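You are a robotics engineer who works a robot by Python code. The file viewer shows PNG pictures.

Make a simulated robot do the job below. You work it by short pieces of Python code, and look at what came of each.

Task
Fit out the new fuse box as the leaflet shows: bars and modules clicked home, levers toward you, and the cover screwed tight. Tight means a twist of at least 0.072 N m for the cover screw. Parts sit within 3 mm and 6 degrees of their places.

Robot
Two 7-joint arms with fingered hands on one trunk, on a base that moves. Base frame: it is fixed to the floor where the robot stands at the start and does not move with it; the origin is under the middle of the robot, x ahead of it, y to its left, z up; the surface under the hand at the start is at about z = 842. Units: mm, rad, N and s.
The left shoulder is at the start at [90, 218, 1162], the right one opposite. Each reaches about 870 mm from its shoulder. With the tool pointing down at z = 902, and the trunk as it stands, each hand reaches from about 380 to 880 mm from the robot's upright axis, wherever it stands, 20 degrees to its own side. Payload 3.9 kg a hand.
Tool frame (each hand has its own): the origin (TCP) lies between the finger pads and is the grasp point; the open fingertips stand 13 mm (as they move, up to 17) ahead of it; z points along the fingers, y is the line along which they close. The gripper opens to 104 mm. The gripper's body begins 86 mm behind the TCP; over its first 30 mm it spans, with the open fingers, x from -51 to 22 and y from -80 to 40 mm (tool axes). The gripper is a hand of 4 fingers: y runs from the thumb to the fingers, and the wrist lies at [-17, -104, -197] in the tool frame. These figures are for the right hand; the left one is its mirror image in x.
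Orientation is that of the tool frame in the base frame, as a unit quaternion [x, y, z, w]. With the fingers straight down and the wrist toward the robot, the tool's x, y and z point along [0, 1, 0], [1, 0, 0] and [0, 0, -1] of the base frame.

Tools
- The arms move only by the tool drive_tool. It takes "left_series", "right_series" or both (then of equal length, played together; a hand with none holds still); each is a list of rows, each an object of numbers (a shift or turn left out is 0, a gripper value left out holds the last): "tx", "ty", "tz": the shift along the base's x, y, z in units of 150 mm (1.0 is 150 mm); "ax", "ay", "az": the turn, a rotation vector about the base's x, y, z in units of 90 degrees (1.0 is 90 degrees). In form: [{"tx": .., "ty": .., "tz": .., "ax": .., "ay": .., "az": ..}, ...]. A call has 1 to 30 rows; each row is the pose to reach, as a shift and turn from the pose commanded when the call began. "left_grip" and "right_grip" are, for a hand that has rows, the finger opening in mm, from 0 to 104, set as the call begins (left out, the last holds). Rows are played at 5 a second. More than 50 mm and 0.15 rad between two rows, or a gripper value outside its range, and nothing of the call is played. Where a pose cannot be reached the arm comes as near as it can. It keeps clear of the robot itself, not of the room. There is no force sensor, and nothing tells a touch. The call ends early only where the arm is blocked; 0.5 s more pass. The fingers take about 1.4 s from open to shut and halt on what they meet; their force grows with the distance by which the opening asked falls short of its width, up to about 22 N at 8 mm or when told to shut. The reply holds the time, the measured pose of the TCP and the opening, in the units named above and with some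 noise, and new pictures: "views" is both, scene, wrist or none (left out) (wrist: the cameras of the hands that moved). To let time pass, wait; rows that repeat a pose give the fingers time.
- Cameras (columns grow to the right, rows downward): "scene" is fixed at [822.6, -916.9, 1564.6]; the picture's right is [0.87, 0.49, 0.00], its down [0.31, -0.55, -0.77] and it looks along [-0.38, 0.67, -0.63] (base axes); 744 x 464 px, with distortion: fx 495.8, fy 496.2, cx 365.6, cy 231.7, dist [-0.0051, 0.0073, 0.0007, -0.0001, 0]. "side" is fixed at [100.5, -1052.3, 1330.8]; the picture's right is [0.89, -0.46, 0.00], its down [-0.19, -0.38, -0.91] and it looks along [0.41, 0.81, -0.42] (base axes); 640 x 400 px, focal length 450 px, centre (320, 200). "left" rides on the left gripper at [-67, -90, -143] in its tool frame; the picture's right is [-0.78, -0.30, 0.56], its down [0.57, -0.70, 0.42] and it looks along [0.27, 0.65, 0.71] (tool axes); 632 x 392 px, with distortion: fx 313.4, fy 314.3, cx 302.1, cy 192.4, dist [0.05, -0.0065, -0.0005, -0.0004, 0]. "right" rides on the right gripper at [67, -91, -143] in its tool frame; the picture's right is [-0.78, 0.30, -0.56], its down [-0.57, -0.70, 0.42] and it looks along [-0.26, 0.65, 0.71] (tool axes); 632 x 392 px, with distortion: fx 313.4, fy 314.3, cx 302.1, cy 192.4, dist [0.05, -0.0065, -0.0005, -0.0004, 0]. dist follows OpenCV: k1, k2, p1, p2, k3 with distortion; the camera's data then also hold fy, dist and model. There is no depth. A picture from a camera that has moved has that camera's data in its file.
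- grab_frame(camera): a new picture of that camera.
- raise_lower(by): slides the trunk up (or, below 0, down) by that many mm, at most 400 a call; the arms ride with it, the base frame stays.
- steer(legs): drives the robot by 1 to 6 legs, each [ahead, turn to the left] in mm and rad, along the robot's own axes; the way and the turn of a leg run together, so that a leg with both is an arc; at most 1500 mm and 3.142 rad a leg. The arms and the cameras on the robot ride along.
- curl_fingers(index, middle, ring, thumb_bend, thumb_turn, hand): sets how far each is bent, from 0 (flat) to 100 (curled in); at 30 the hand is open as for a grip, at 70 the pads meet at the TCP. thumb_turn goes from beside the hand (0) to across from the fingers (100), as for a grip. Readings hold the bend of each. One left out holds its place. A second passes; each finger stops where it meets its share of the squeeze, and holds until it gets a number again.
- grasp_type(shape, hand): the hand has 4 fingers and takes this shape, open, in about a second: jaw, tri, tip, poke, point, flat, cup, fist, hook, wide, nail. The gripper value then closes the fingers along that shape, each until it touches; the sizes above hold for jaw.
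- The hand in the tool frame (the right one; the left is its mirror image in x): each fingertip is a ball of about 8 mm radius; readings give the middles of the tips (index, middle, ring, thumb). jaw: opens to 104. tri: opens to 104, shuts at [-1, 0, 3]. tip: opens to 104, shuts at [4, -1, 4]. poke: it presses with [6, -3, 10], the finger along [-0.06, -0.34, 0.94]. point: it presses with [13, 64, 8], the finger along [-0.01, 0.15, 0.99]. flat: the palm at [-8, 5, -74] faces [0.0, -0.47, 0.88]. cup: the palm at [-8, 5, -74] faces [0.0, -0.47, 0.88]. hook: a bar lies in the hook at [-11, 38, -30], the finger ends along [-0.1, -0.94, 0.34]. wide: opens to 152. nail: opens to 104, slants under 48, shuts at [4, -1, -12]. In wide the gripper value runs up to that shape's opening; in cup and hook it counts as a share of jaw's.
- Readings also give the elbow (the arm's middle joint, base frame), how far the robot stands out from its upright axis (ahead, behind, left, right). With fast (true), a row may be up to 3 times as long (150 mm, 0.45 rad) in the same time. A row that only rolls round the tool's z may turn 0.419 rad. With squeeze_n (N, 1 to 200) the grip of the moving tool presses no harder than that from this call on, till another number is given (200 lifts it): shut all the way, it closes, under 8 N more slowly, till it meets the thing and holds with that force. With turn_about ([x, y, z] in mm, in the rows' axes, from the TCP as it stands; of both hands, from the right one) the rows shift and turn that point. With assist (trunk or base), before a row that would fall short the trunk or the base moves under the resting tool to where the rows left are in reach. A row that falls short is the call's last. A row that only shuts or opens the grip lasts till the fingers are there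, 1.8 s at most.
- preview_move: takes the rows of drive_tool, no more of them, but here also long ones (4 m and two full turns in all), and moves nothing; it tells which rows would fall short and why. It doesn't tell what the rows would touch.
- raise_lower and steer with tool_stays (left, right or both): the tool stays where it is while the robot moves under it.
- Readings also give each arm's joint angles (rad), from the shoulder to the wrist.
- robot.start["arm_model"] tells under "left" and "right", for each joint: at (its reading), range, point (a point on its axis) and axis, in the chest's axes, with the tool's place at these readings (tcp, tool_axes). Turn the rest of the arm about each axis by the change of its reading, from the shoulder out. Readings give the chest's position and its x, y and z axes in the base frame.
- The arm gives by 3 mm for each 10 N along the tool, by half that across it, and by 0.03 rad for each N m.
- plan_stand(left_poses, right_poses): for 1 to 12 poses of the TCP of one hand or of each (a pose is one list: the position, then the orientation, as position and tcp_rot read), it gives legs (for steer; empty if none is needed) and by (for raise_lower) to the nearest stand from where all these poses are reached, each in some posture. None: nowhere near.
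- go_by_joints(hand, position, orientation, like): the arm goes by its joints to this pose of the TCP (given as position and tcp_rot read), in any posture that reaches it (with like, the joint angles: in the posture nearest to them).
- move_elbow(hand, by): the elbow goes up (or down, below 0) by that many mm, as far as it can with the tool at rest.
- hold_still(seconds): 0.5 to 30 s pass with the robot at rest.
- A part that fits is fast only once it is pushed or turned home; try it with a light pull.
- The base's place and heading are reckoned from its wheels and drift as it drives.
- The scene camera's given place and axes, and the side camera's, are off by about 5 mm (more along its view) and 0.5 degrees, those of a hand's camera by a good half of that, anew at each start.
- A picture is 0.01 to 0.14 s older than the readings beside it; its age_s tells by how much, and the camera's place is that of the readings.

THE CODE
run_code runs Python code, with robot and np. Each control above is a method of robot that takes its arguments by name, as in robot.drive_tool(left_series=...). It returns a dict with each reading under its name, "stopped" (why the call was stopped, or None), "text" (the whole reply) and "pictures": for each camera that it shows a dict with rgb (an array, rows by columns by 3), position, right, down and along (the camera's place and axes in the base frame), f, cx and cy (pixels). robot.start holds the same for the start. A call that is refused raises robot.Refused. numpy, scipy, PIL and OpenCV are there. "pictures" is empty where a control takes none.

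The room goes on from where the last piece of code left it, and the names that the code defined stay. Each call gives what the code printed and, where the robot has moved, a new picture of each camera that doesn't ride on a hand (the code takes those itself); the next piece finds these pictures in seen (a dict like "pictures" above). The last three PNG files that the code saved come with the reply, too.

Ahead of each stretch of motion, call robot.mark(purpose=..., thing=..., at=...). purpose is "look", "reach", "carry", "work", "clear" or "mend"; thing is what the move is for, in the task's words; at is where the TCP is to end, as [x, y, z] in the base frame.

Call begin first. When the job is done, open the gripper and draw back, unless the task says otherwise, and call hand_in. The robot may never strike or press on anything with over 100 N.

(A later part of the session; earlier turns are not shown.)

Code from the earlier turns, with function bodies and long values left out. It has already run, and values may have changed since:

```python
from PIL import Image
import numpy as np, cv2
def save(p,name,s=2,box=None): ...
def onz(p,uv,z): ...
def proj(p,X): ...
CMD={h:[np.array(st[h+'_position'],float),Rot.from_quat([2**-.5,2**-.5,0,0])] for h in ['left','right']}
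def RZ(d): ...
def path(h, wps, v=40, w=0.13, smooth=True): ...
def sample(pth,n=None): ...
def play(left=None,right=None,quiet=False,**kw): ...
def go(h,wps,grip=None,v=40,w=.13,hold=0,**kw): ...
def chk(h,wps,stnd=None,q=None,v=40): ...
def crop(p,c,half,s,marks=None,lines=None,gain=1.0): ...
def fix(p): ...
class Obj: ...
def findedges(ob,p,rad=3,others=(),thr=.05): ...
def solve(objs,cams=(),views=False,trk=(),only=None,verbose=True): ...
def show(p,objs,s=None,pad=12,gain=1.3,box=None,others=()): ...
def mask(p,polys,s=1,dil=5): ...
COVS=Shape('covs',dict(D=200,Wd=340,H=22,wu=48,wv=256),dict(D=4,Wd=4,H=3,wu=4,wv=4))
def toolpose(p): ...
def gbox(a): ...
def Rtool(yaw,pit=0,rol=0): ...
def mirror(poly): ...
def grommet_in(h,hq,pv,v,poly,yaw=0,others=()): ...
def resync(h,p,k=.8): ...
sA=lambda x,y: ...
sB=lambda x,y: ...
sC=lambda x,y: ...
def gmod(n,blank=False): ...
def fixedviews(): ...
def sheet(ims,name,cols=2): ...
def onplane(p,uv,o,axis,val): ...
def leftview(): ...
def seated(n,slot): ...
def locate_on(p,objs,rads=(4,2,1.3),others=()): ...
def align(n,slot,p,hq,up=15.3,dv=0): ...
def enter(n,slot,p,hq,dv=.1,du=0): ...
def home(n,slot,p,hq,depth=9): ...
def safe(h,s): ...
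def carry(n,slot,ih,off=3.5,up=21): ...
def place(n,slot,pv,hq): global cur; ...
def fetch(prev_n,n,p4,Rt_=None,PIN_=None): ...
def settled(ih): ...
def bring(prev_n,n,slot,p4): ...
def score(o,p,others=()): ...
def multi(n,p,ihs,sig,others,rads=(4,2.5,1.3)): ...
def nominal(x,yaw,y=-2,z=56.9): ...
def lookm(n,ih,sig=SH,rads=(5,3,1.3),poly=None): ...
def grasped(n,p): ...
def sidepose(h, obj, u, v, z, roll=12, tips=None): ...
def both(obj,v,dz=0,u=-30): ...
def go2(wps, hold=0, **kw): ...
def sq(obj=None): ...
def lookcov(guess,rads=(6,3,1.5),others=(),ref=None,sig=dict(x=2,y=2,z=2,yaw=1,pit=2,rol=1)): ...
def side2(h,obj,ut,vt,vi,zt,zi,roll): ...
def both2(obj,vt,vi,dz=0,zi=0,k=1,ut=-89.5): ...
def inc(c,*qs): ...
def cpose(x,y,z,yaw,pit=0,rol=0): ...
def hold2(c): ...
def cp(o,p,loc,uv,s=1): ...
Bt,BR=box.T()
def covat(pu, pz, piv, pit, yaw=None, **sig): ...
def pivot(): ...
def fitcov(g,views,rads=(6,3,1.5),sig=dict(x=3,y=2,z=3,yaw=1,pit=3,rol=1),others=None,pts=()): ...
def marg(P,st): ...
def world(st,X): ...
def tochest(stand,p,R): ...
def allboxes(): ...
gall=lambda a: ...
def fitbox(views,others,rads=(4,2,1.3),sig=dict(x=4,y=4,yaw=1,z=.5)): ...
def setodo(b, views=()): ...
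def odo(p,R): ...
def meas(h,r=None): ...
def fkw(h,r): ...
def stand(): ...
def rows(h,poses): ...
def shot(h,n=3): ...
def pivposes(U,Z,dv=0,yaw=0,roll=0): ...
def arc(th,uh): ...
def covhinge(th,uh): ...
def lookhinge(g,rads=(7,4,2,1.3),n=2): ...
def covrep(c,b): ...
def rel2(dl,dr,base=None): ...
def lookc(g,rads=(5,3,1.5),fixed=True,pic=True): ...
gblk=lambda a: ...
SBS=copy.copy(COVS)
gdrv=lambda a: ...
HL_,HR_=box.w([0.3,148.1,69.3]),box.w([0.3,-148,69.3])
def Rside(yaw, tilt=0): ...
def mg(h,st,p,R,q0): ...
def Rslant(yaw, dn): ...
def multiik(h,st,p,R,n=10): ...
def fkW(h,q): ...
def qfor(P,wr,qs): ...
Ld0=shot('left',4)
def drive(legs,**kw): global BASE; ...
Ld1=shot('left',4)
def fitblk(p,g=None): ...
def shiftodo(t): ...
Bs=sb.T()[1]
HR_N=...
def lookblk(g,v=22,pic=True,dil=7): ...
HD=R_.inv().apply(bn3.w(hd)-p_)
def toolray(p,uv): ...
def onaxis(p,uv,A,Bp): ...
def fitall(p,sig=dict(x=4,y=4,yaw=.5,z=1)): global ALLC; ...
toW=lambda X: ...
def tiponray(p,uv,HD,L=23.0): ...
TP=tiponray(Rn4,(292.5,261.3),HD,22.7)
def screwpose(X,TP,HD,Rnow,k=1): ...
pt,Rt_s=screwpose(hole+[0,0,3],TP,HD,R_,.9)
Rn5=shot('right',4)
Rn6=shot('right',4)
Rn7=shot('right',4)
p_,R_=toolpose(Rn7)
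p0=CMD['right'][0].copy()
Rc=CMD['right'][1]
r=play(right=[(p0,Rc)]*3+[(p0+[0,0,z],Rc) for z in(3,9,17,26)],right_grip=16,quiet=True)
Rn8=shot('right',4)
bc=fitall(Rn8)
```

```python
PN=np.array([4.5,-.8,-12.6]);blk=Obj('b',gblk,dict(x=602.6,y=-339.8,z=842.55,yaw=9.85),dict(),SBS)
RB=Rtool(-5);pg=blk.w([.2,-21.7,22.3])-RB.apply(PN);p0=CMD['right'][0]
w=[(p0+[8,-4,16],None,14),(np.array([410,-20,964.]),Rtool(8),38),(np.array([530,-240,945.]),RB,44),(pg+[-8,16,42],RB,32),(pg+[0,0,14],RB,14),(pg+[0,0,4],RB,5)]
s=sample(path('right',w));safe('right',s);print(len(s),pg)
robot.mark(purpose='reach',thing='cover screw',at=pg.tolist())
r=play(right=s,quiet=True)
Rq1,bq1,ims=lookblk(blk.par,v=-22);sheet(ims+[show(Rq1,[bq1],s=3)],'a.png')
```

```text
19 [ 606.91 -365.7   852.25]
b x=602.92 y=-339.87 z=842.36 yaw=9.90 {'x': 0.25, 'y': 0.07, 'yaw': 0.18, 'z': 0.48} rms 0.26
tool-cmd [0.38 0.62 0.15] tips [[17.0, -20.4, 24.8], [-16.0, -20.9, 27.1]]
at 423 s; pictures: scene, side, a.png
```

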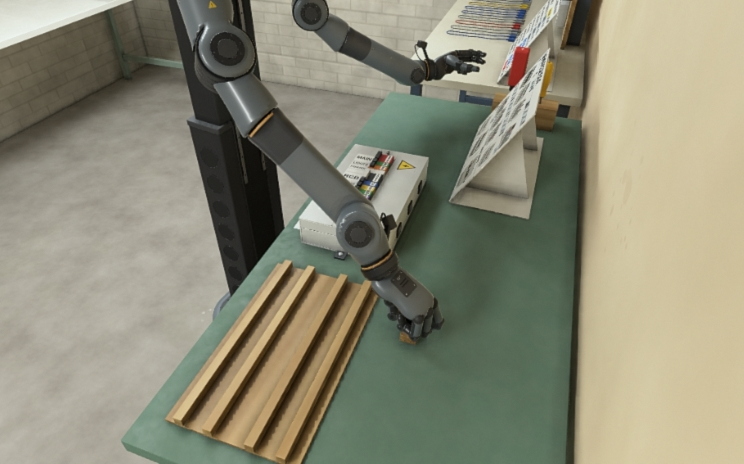

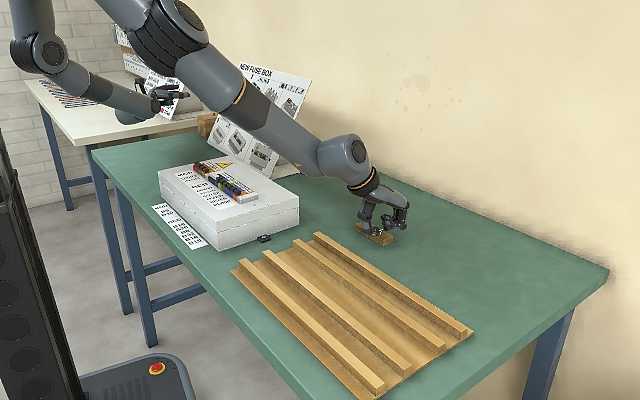

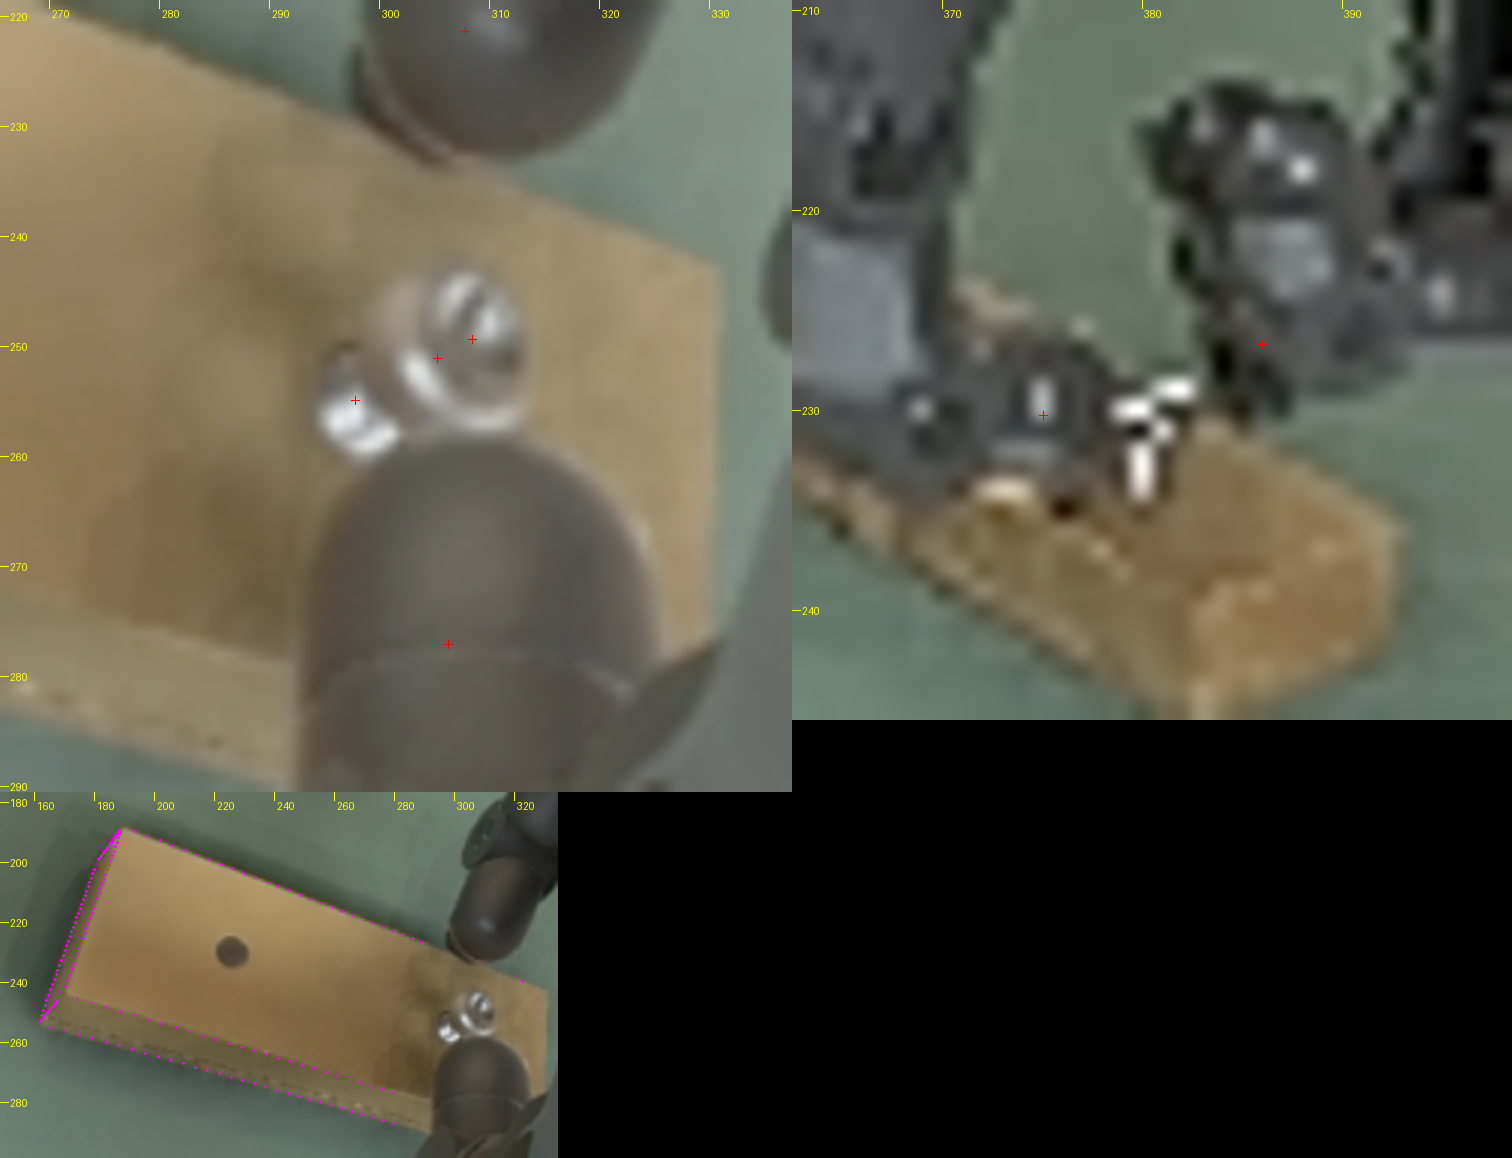

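```python
r=go('right',[(CMD['right'][0]+Bs@[0,-1.2,-3.7],None,2)],quiet=True)
r=go('right',[(CMD['right'][0],None)],grip=0,squeeze_n=5,quiet=True);print(r['time_s'],r['right_grip_width'],r['right_fingertips'][0],r['right_fingertips'][3],r['right_bend'])
Rq2,bq2,ims2=lookblk(bq1.par,v=-22,pic=False)
if 3<r['right_grip_width']<7:
    robot.mark(purpose='carry',thing='cover screw',at=(HR_-[0,0,4]).tolist())
    r=go('right',[(CMD['right'][0]+[0,0,6],None,3)],quiet=True);print(r['time_s'],r['right_grip_width'],r['right_fingertips'][0],r['right_fingertips'][3])
    Rq3,bq3,ims3=lookblk(bq2.par,v=-22,pic=False);sheet([ims2[0],ims3[0]],'a.png')
else: sheet(ims2,'a.png')
```

```text
424.8 5.3 [7.8, 7.1, -12.4] [0.8, -11.8, -14.0] [76.0, 96.0, 98.0, 50.0, 100.0]
b x=602.37 y=-340.75 z=842.10 yaw=9.95 {'x': 0.26, 'y': 0.07, 'yaw': 0.19, 'z': 0.48} rms 0.25
tool-cmd [ 0.06 -0.77  0.57] tips [[9.0, -21.7, 23.4], [-11.0, -23.5, 25.1]]
425.7 2.5 [8.8, 5.9, -11.9] [-0.2, -11.8, -13.9]
b x=603.24 y=-340.96 z=842.47 yaw=10.03 {'x': 0.23, 'y': 0.07, 'yaw': 0.17, 'z': 0.46} rms 0.25
tool-cmd [ 0.51 -1.21  1.38] tips [[7.6, -20.6, 29.4], [-11.8, -24.6, 31.4]]
at 426 s; pictures: scene, side, a.png
```

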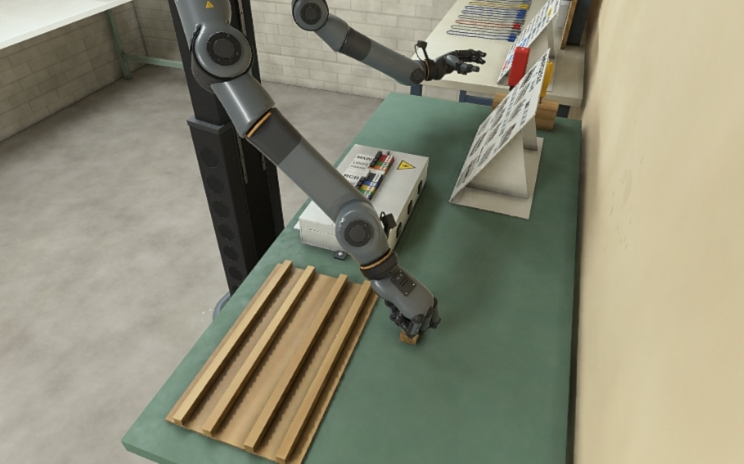

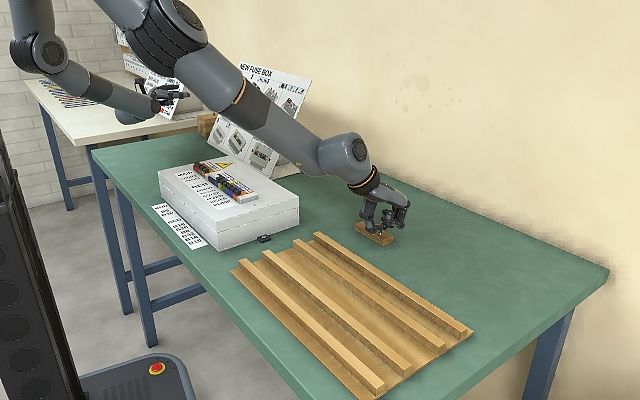

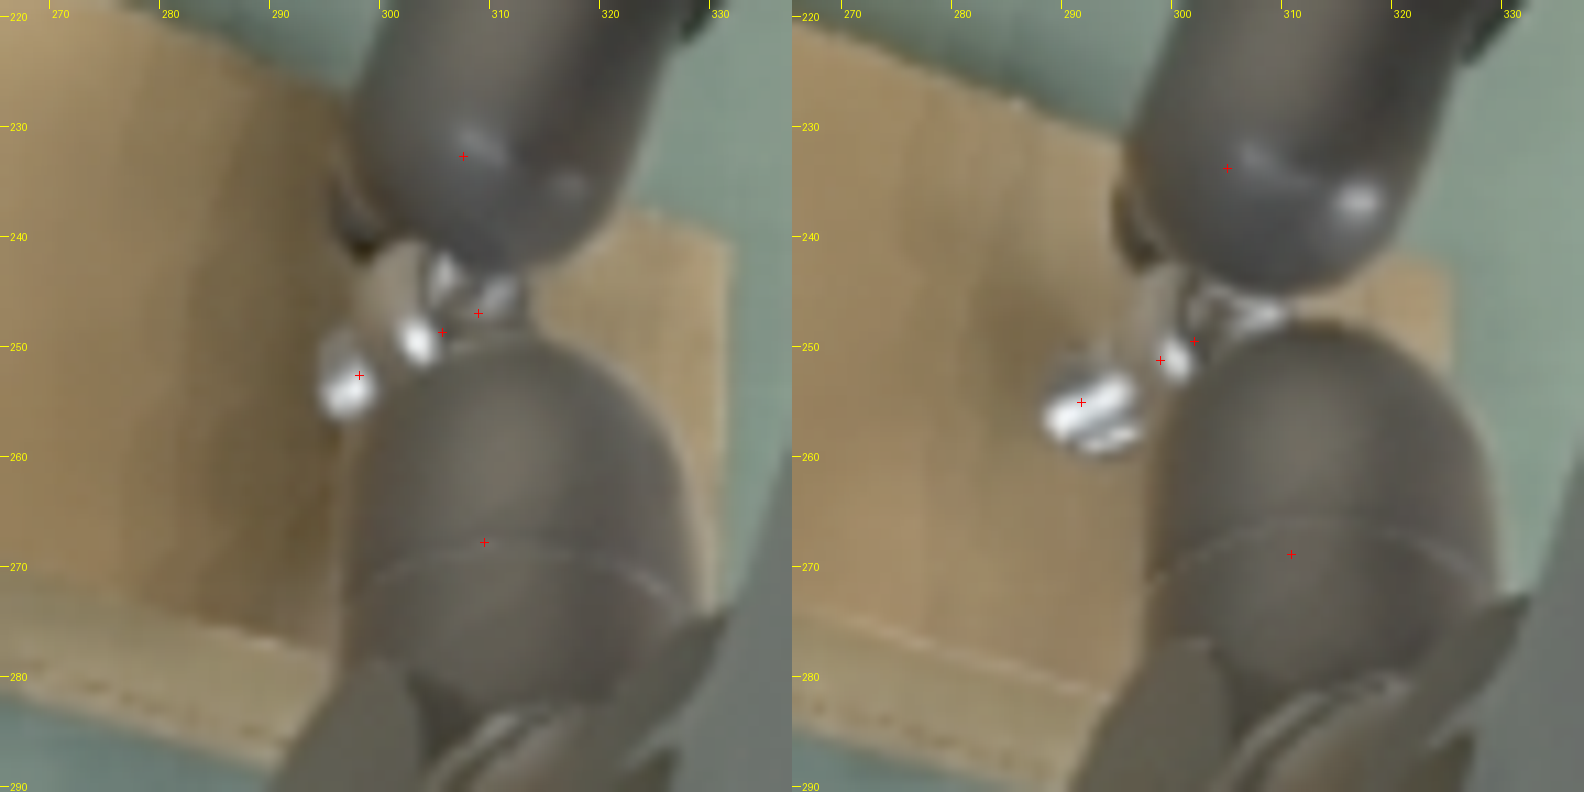

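```python
p0=CMD['right'][0].copy();Rc=CMD['right'][1];robot.mark(purpose='mend',thing='cover screw',at=(p0-[0,0,8.6]).tolist())
r=go('right',[(p0-[0,0,3.5],None,3.5)],quiet=True)
q_=p0+Bs@[.6,.7,0]
r=play(right=[(p0-[0,0,3.5],Rc)]*3+[(q_-[0,0,5.5],Rc),(q_-[0,0,7.3],Rc),(q_-[0,0,8.6],Rc)],right_grip=12,quiet=True);print(r['right_grip_width'],r['right_fingertips'][0],r['right_fingertips'][3])
Rq4,bq4,ims=lookblk(bq2.par,v=-22)
```

```text
11.8 [8.5, 13.0, -11.7] [-0.4, -14.1, -13.0]
b x=604.48 y=-341.11 z=842.11 yaw=9.99 {'x': 0.27, 'y': 0.11, 'yaw': 0.22, 'z': 0.48} rms 0.26
tool-cmd [1.12 0.62 1.69] tips [[14.7, -20.0, 21.2], [-13.7, -21.4, 22.6]]
at 429 s; pictures: scene, side, a.png
```

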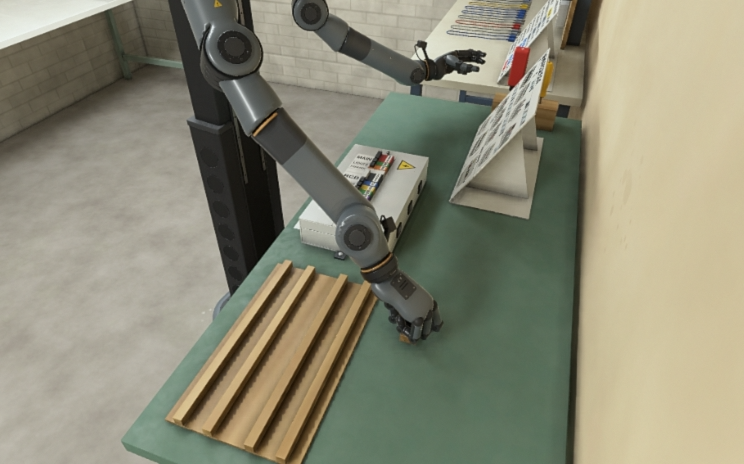

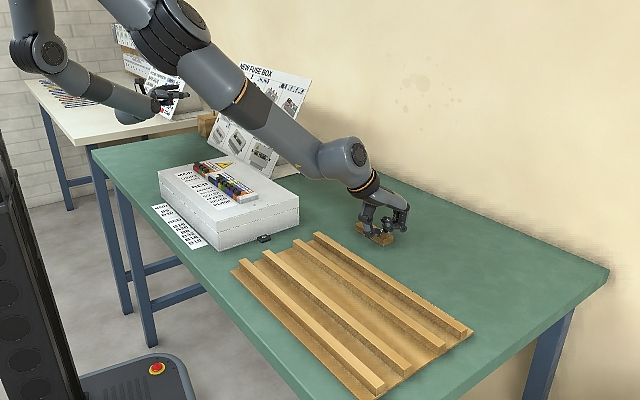

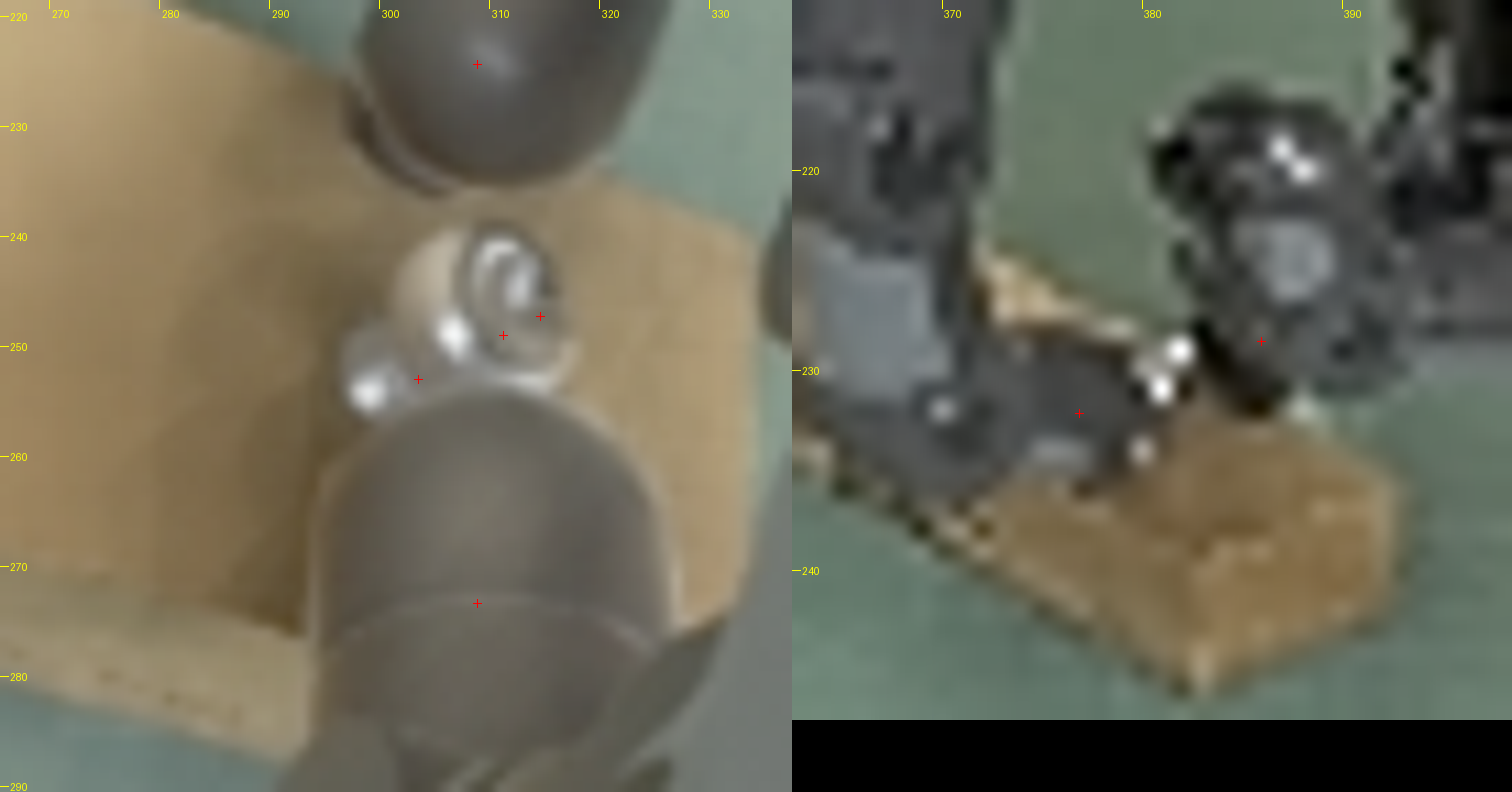

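```python
r=go('right',[(CMD['right'][0],None)],grip=0,squeeze_n=5,quiet=True);print(r['time_s'],r['right_grip_width'],r['right_fingertips'][0],r['right_fingertips'][3],r['right_bend'])
Rq5,bq5,ims2=lookblk(bq2.par,v=-22,pic=False)
robot.mark(purpose='carry',thing='cover screw',at=(HR_-[0,0,4]).tolist())
r=go('right',[(CMD['right'][0]+[0,0,6],None,3)],quiet=True);print(r['time_s'],r['right_grip_width'],r['right_fingertips'][0],r['right_fingertips'][3])
Rq6,bq6,ims3=lookblk(bq5.par,v=-22,pic=False);sheet([ims2[0],ims3[0]],'a.png')
```

```text
429.6 7.1 [8.8, 8.7, -11.9] [1.0, -12.4, -14.8] [75.0, 93.0, 95.0, 50.0, 100.0]
b x=604.20 y=-340.83 z=842.06 yaw=10.02 {'x': 0.28, 'y': 0.11, 'yaw': 0.23, 'z': 0.49} rms 0.24
tool-cmd [1.25 1.15 1.36] tips [[11.1, -18.4, 21.1], [-11.3, -20.4, 24.1]]
430.4 5.6 [7.6, 8.4, -11.7] [1.0, -12.4, -14.8]
b x=603.33 y=-340.08 z=842.34 yaw=10.02 {'x': 0.25, 'y': 0.07, 'yaw': 0.19, 'z': 0.48} rms 0.23
tool-cmd [0.7  0.14 0.52] tips [[10.6, -21.2, 25.8], [-11.2, -22.2, 29.0]]
at 430 s; pictures: scene, side, a.png
```

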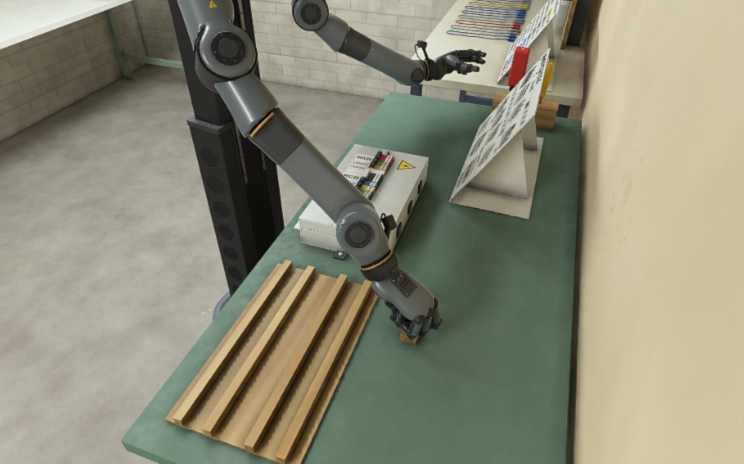

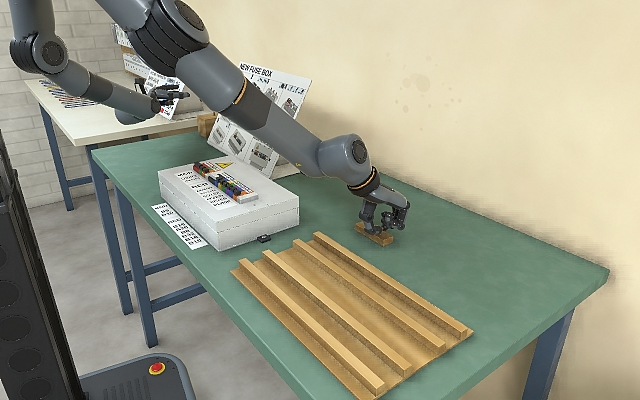

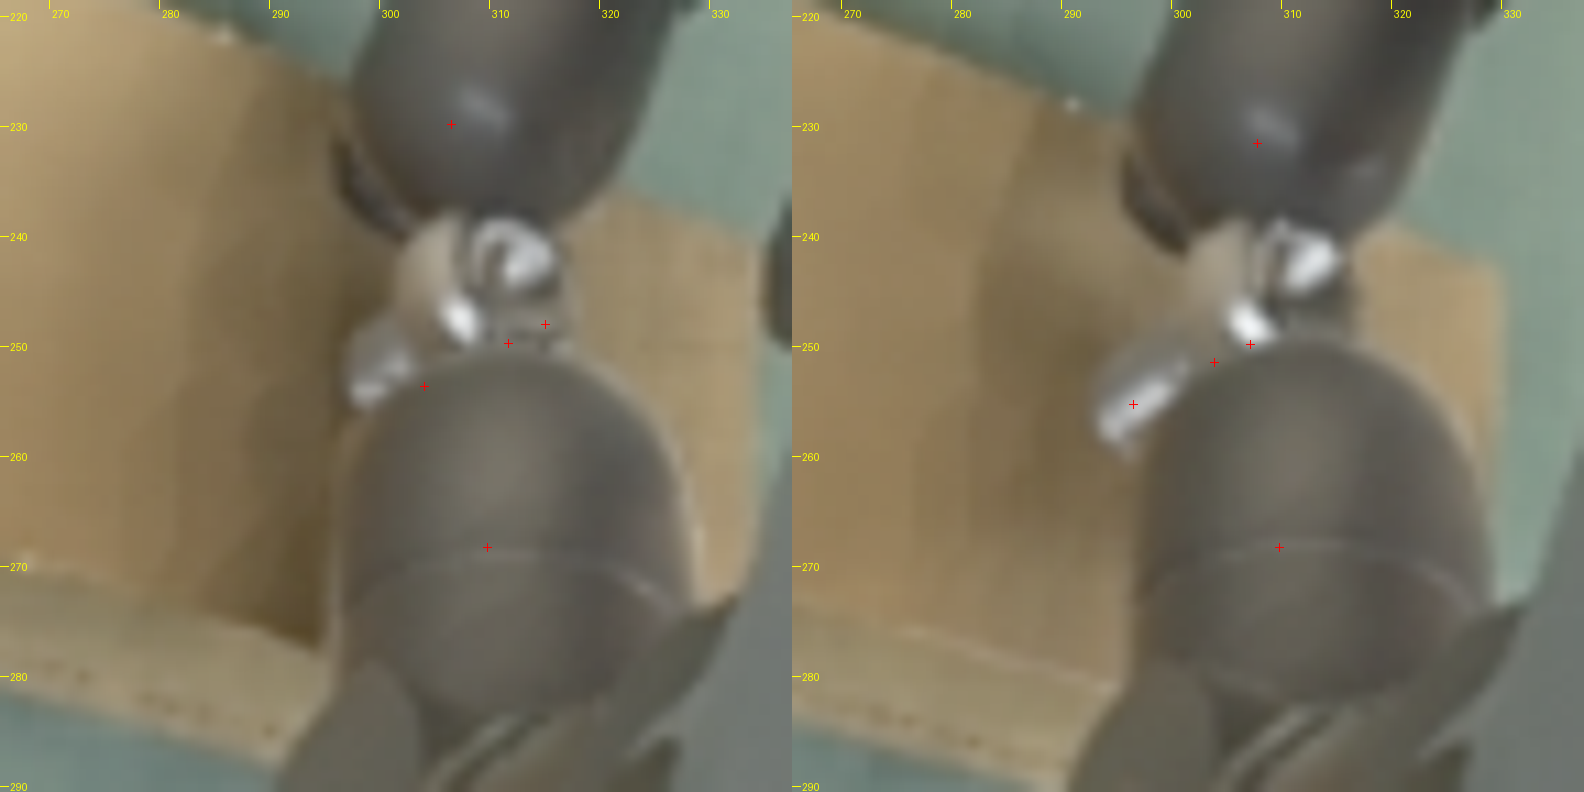

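```python
RR_=RZ(-10)*Rt_s;HRw=bc.w([.4,-148,69.2])*.5+HR_*.5;ph=HRw+[0,0,14]-RR_.apply(TP);p0=CMD['right'][0]
w=[(p0+[0,0,16],None,8),(p0+[-10,4,52],None,20),(np.array([500,-300,940.]),RR_,34),(ph+[30,-22,14],RR_,30),(ph,RR_,11)]
s=sample(path('right',w));chk('right',w);safe('right',s);print(len(s),ph)
robot.mark(purpose='carry',thing='cover screw',at=(ph-[0,0,24]).tolist())
r=play(right=s,quiet=True);print(r['right_fingertips'],r['right_grip_width'])
Rq7=shot('right',4);mask(Rq7,[HR_N],2,7);bc=fitall(Rq7);p_,R_=toolpose(Rq7);print('tip in box',bc.loc(p_+R_.apply(TP)),'head',bc.loc(p_+R_.apply(HD)))
sheet([crop(fix(Rq7),(296,258),(28,28),16,gain=1.3,marks=[p_+R_.apply(TP),p_+R_.apply(HD),bc.w([.4,-148,69.2])]),show(Rq7,[bc],s=2,box=(0,60,400,392))],'a.png')
```

```text
right min margin 0.64 q [-0.34  0.72 -0.67  1.83 -0.27 -0.55  1.1 ] elbow [ -15. -403. 1263.]
15 [ 379.53 -217.48  932.29]
[[7.6, 8.4, -11.7], [-11.1, -1.8, -55.7], [-30.4, -4.5, -63.3], [-0.5, -11.2, -12.9]] 4.4
bc x=351.59 y=-69.83 z=843.55 yaw=10.01 {'x': 0.07, 'y': 0.04, 'yaw': 0.05, 'z': 0.1} rms 0.44
tip in box [  -0.2  -147.61   82.51] head [   0.12 -147.42  105.21]
at 434 s; pictures: scene, side, a.png
```

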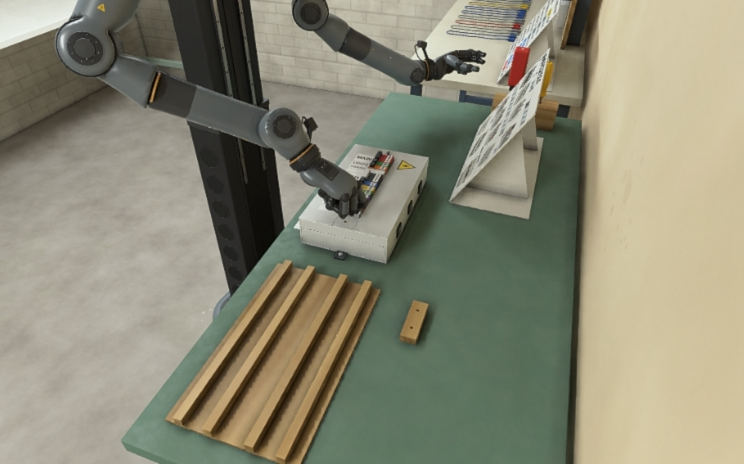

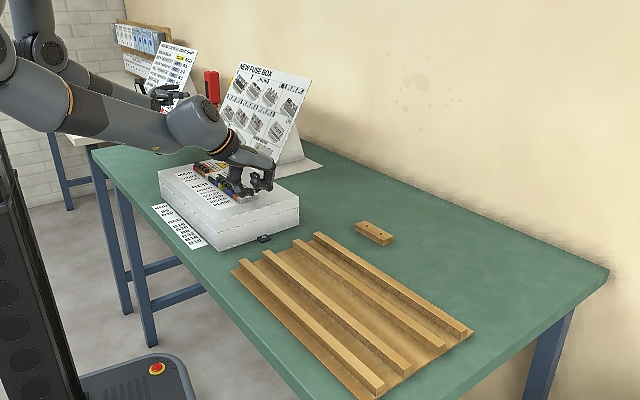

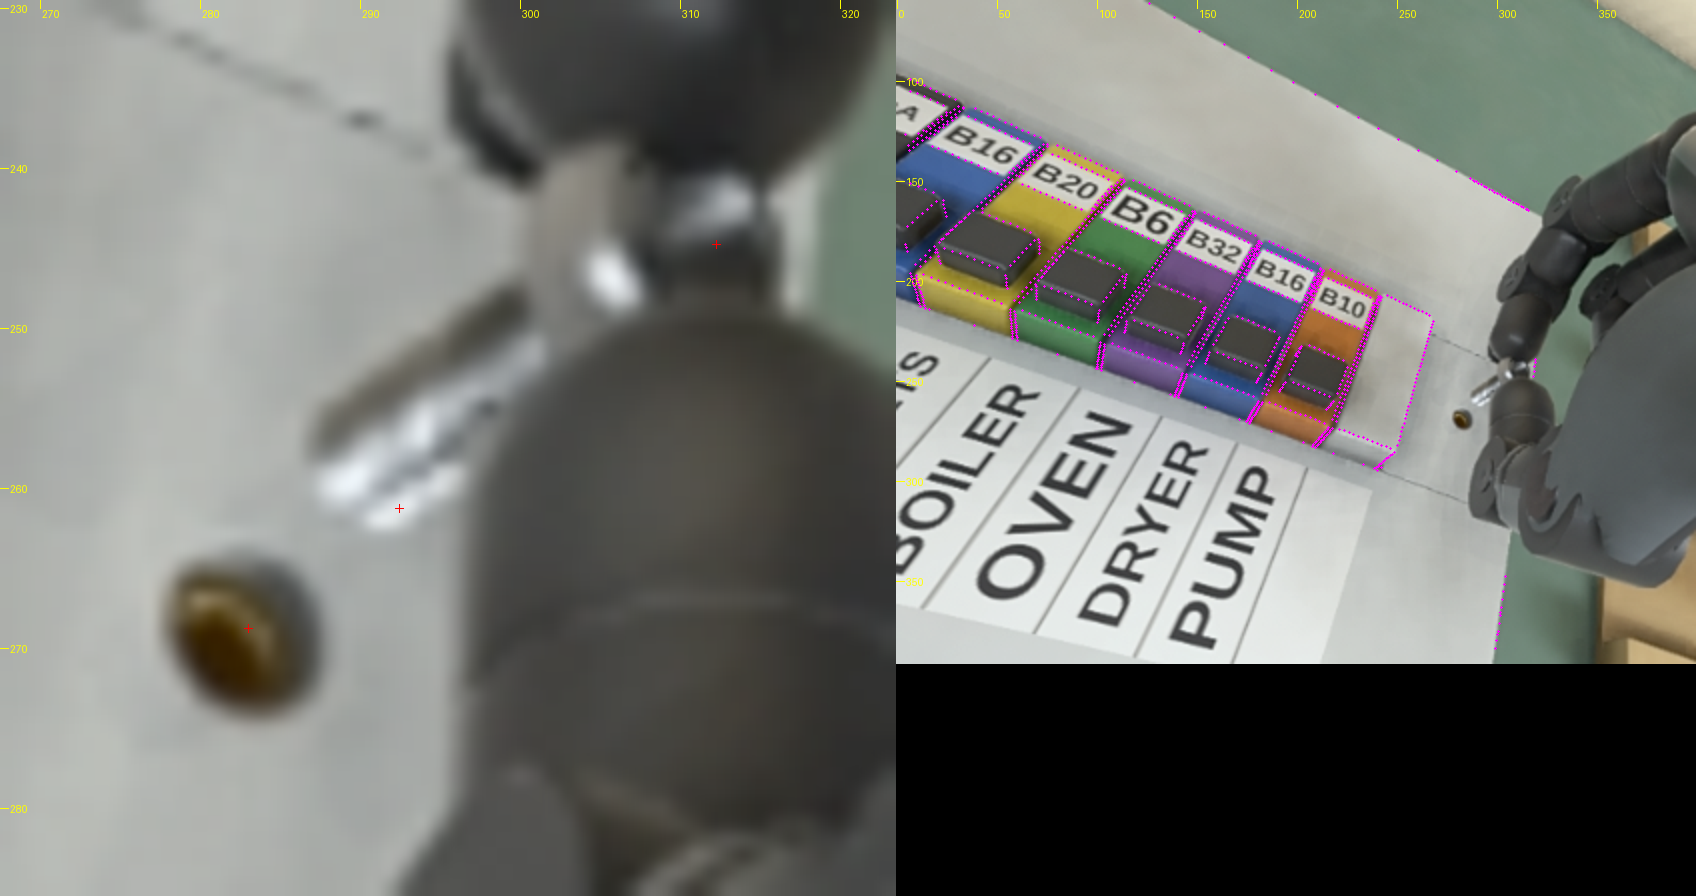

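```python
o,d=toolray(Rq7,(311,243.8));HD2=o+d*(-15.9-o[2])/d[2];TP2=tiponray(Rq7,(290.3,258.7),HD2,22.7);print(HD2,TP2,'hole',onplane(Rq7,(282.6,269),bc,2,69.2))
hole=bc.w([.3,-147.95,69.2]);eP=p_-CMD['right'][0];eR=R_*CMD['right'][1].inv()
pt,Rt2=screwpose(hole+[0,0,2.5],TP2,HD2,R_,.8);print(pt-p_,np.degrees((Rt2*R_.inv()).as_rotvec()))
r=go('right',[(pt-eP+[0,0,3],eR.inv()*Rt2,4,.03),(pt-eP,eR.inv()*Rt2,3)],quiet=True)
Rq8=shot('right',4);mask(Rq8,[HR_N],2,7);bc=fitall(Rq8);p_,R_=toolpose(Rq8);print('tip in box',bc.loc(p_+R_.apply(TP2)),'head',bc.loc(p_+R_.apply(HD2)),Rq8['tips'][[0,3]])
sheet([crop(fix(Rq8),(298,254),(24,24),18,gain=1.3,marks=[p_+R_.apply(TP2),p_+R_.apply(HD2),bc.w([.3,-147.95,69.2])])],'a.png')
```

```text
[  5.39  -0.23 -15.9 ] [ 3.68 -1.09  6.72] hole [   0.14 -147.76   69.2 ]
[ -0.22  -1.85 -10.5 ] [-1.47  0.59 -0.  ]
bc x=351.33 y=-69.94 z=843.17 yaw=9.98 {'x': 0.07, 'y': 0.03, 'yaw': 0.05, 'z': 0.09} rms 0.44
tip in box [   0.55 -148.23   72.06] head [   0.42 -148.38   94.76] [[  7.6   8.4 -11.7]
 [ -0.5 -11.2 -12.9]]
at 435 s; pictures: scene, side, a.png
```

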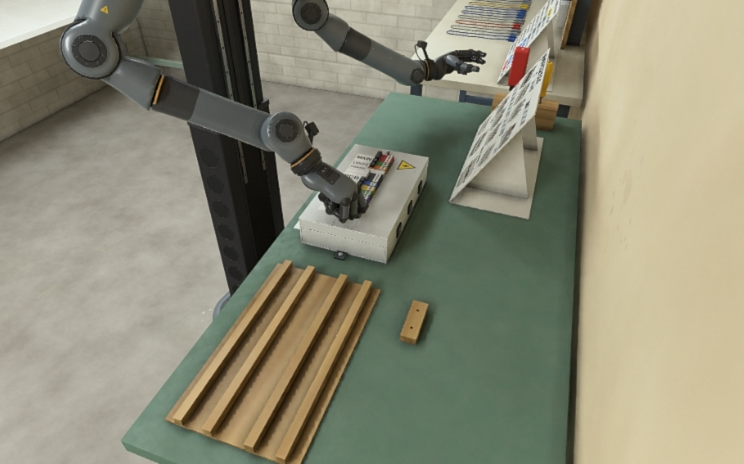

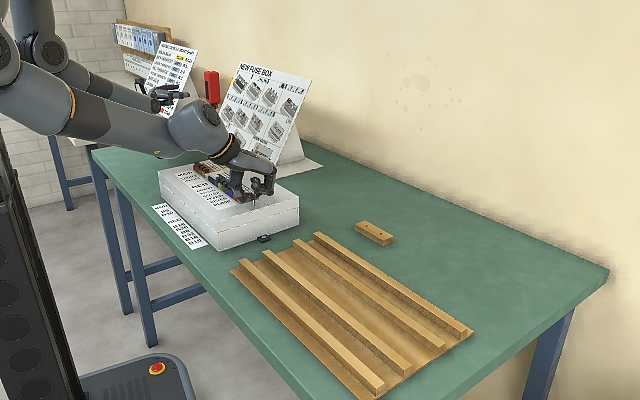

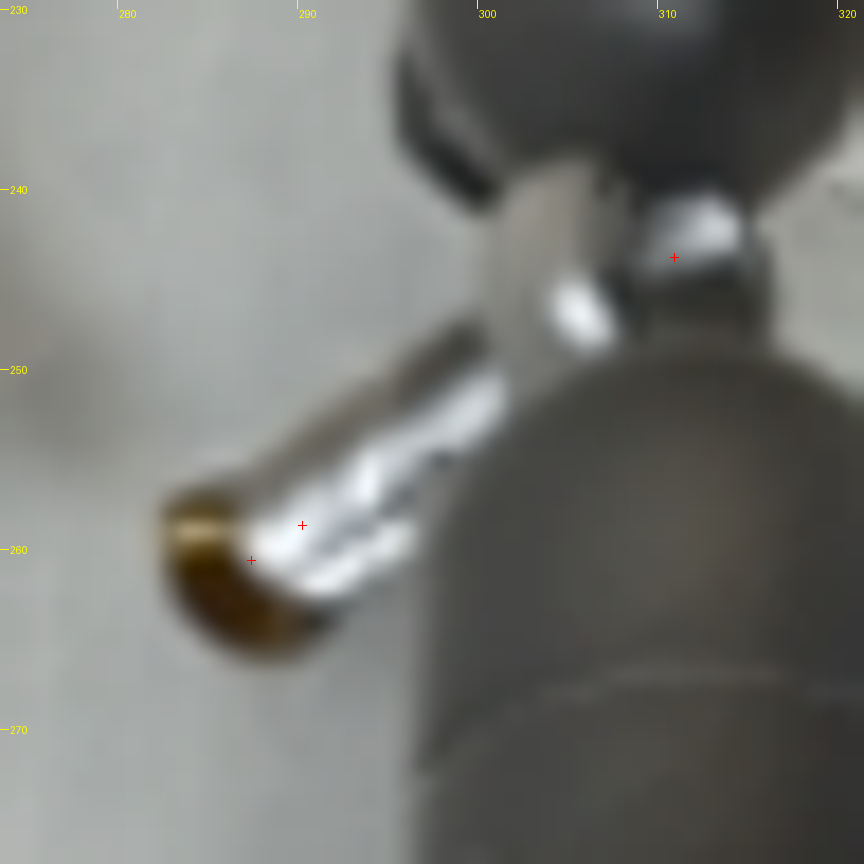

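```python
import inspect
p0,Rc=CMD['right']
robot.mark(purpose='carry',thing='cover screw',at=[float(x) for x in p0-[0,0,12.5]])
go('right',[(p0-[0,0,2],None,2),(p0-[0,0,12.5],None,2.2)])
P=shot('right',3)
tipw=P['tp']+P['tR'].apply(TP2);hdw=P['tp']+P['tR'].apply(HD2)
print(bc.loc(tipw),bc.loc(hdw))
c=proj(P,np.array([hdw]))[0]
save(crop(P,c,(60,45),8,marks=np.array([hdw,tipw])),'a') if False else crop(P,c,(60,45),8,marks=np.array([hdw,tipw]),gain=1.3).save('a.png')
```

```text
right pos [ 380.05 -219.58  911.4 ] err [ 0.74 -0.24  2.11] roterr deg [ 0.2   0.16 -0.3 ] grip 4.4 q [-0.33  0.67 -0.66  1.75 -0.3  -0.53  1.07] elbow [ -11.1 -384.9 1253.3]
t 436.3 stopped None
[   0.55 -148.25   60.29] [   0.4  -148.43   82.99]
at 436 s; pictures: scene, side, a.png
```

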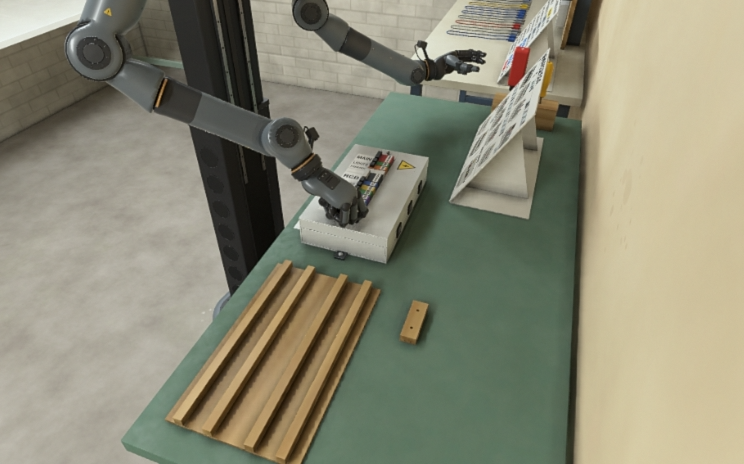

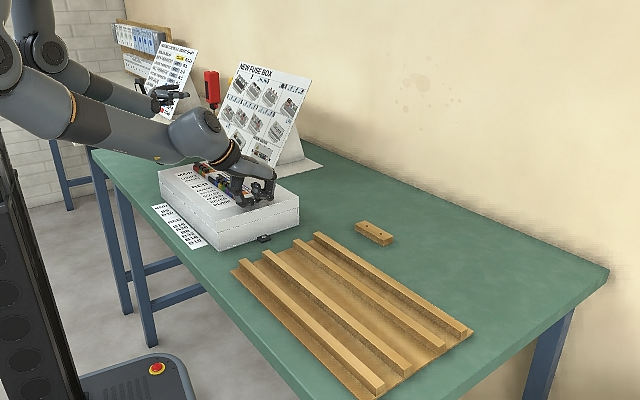

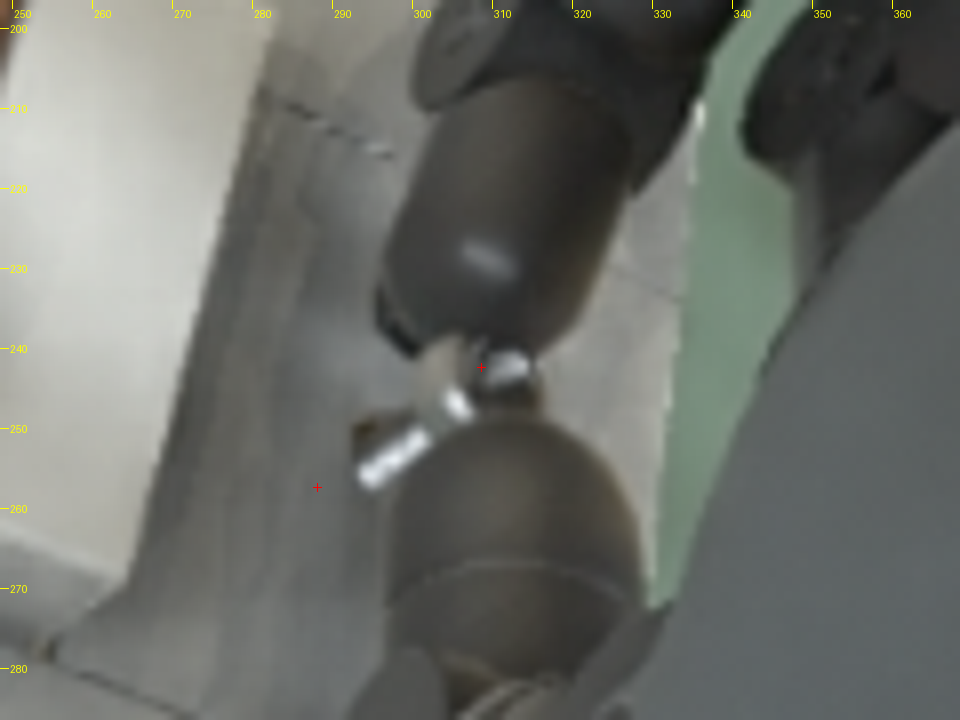

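```python
p0,Rc=CMD['right']
robot.mark(purpose='clear',thing='cover screw',at=[float(x) for x in p0+[0,0,40]])
play(right=[(p0,Rc)]*3+[(p0+[0,0,z],Rc) for z in(3,9,17,28,40)],right_grip=16)
P=shot('right',3)
bc=fitall(P)
X=bc.w(np.array([[0.3,-148.1,69.3],[0.3,-148.1,77.7]]))
c=proj(P,X)[0]
crop(P,c,(40,30),12,marks=X,gain=1.3).save('a.png');Image.fromarray(P['rgb']).resize((1264,784)).save('b.png')
```

```text
right pos [ 378.76 -218.47  950.  ] err [-0.55  0.86  0.71] roterr deg [ 0.2   0.16 -0.3 ] grip 15.9 q [-0.35  0.76 -0.67  1.91 -0.24 -0.63  1.08] elbow [ -10.1 -407.  1273.2]
t 439.4 stopped None
bc x=351.12 y=-69.42 z=843.33 yaw=9.98 {'x': 0.07, 'y': 0.03, 'yaw': 0.05, 'z': 0.09} rms 0.44
at 439 s; pictures: scene, side, a.png, b.png
```

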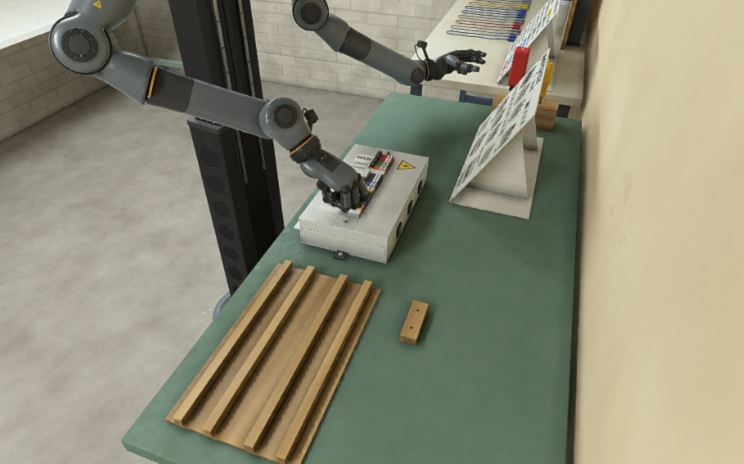

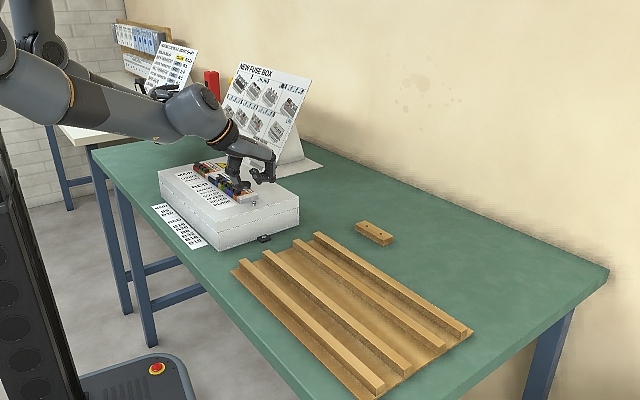

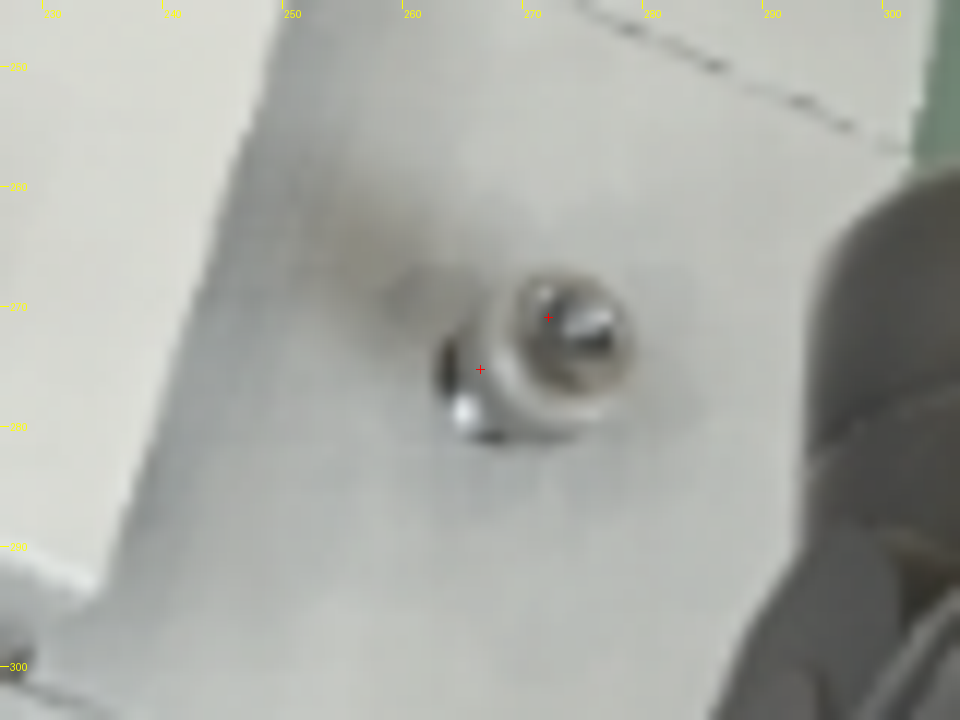

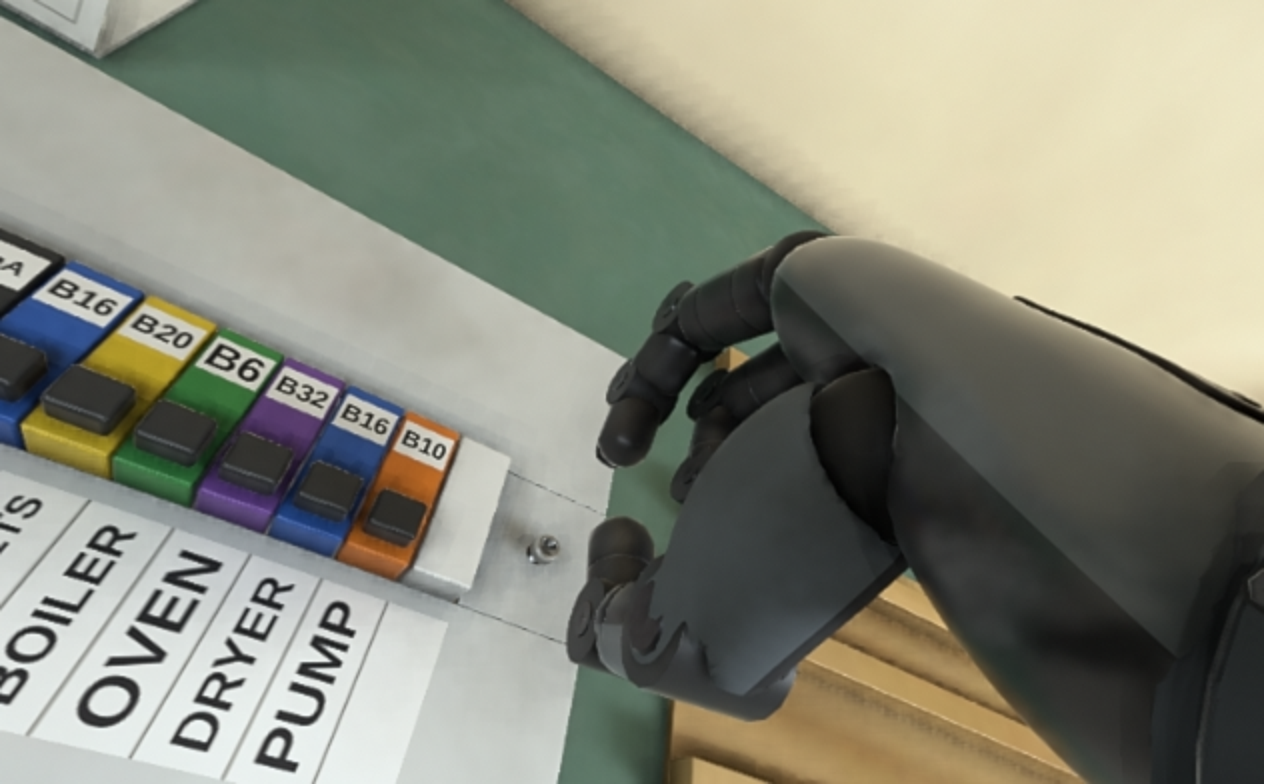

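```python
PR1=P
hd=onz(P,(274.3,272.3),bc.par['z']+77.7);print('head',hd,bc.loc(hd))
Ld2=shot('left',4)
print(Ld2['tp'],Ld1['tp'],Ld0['tp'],Ld2['raw'])
Image.fromarray(Ld2['rgb']).resize((1264,784),Image.BICUBIC).save('a.png');Image.fromarray(Ld0['rgb']).resize((1264,784),Image.BICUBIC).save('b.png')
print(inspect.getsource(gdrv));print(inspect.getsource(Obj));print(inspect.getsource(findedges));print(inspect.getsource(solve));print(COVS.__dict__.keys())
```

```text
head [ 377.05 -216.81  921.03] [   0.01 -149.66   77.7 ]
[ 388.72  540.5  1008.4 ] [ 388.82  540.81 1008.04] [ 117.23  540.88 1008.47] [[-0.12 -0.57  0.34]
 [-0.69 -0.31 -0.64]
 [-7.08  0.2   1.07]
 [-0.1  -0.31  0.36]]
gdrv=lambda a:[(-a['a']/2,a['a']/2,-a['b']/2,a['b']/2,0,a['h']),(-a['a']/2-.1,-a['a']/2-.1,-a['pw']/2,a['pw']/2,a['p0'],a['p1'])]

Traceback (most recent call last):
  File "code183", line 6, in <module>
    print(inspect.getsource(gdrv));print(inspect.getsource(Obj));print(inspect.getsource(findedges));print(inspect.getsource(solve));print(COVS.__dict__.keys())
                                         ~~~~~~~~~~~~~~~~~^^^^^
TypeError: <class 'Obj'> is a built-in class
at 439 s; pictures: a.png, b.png
```

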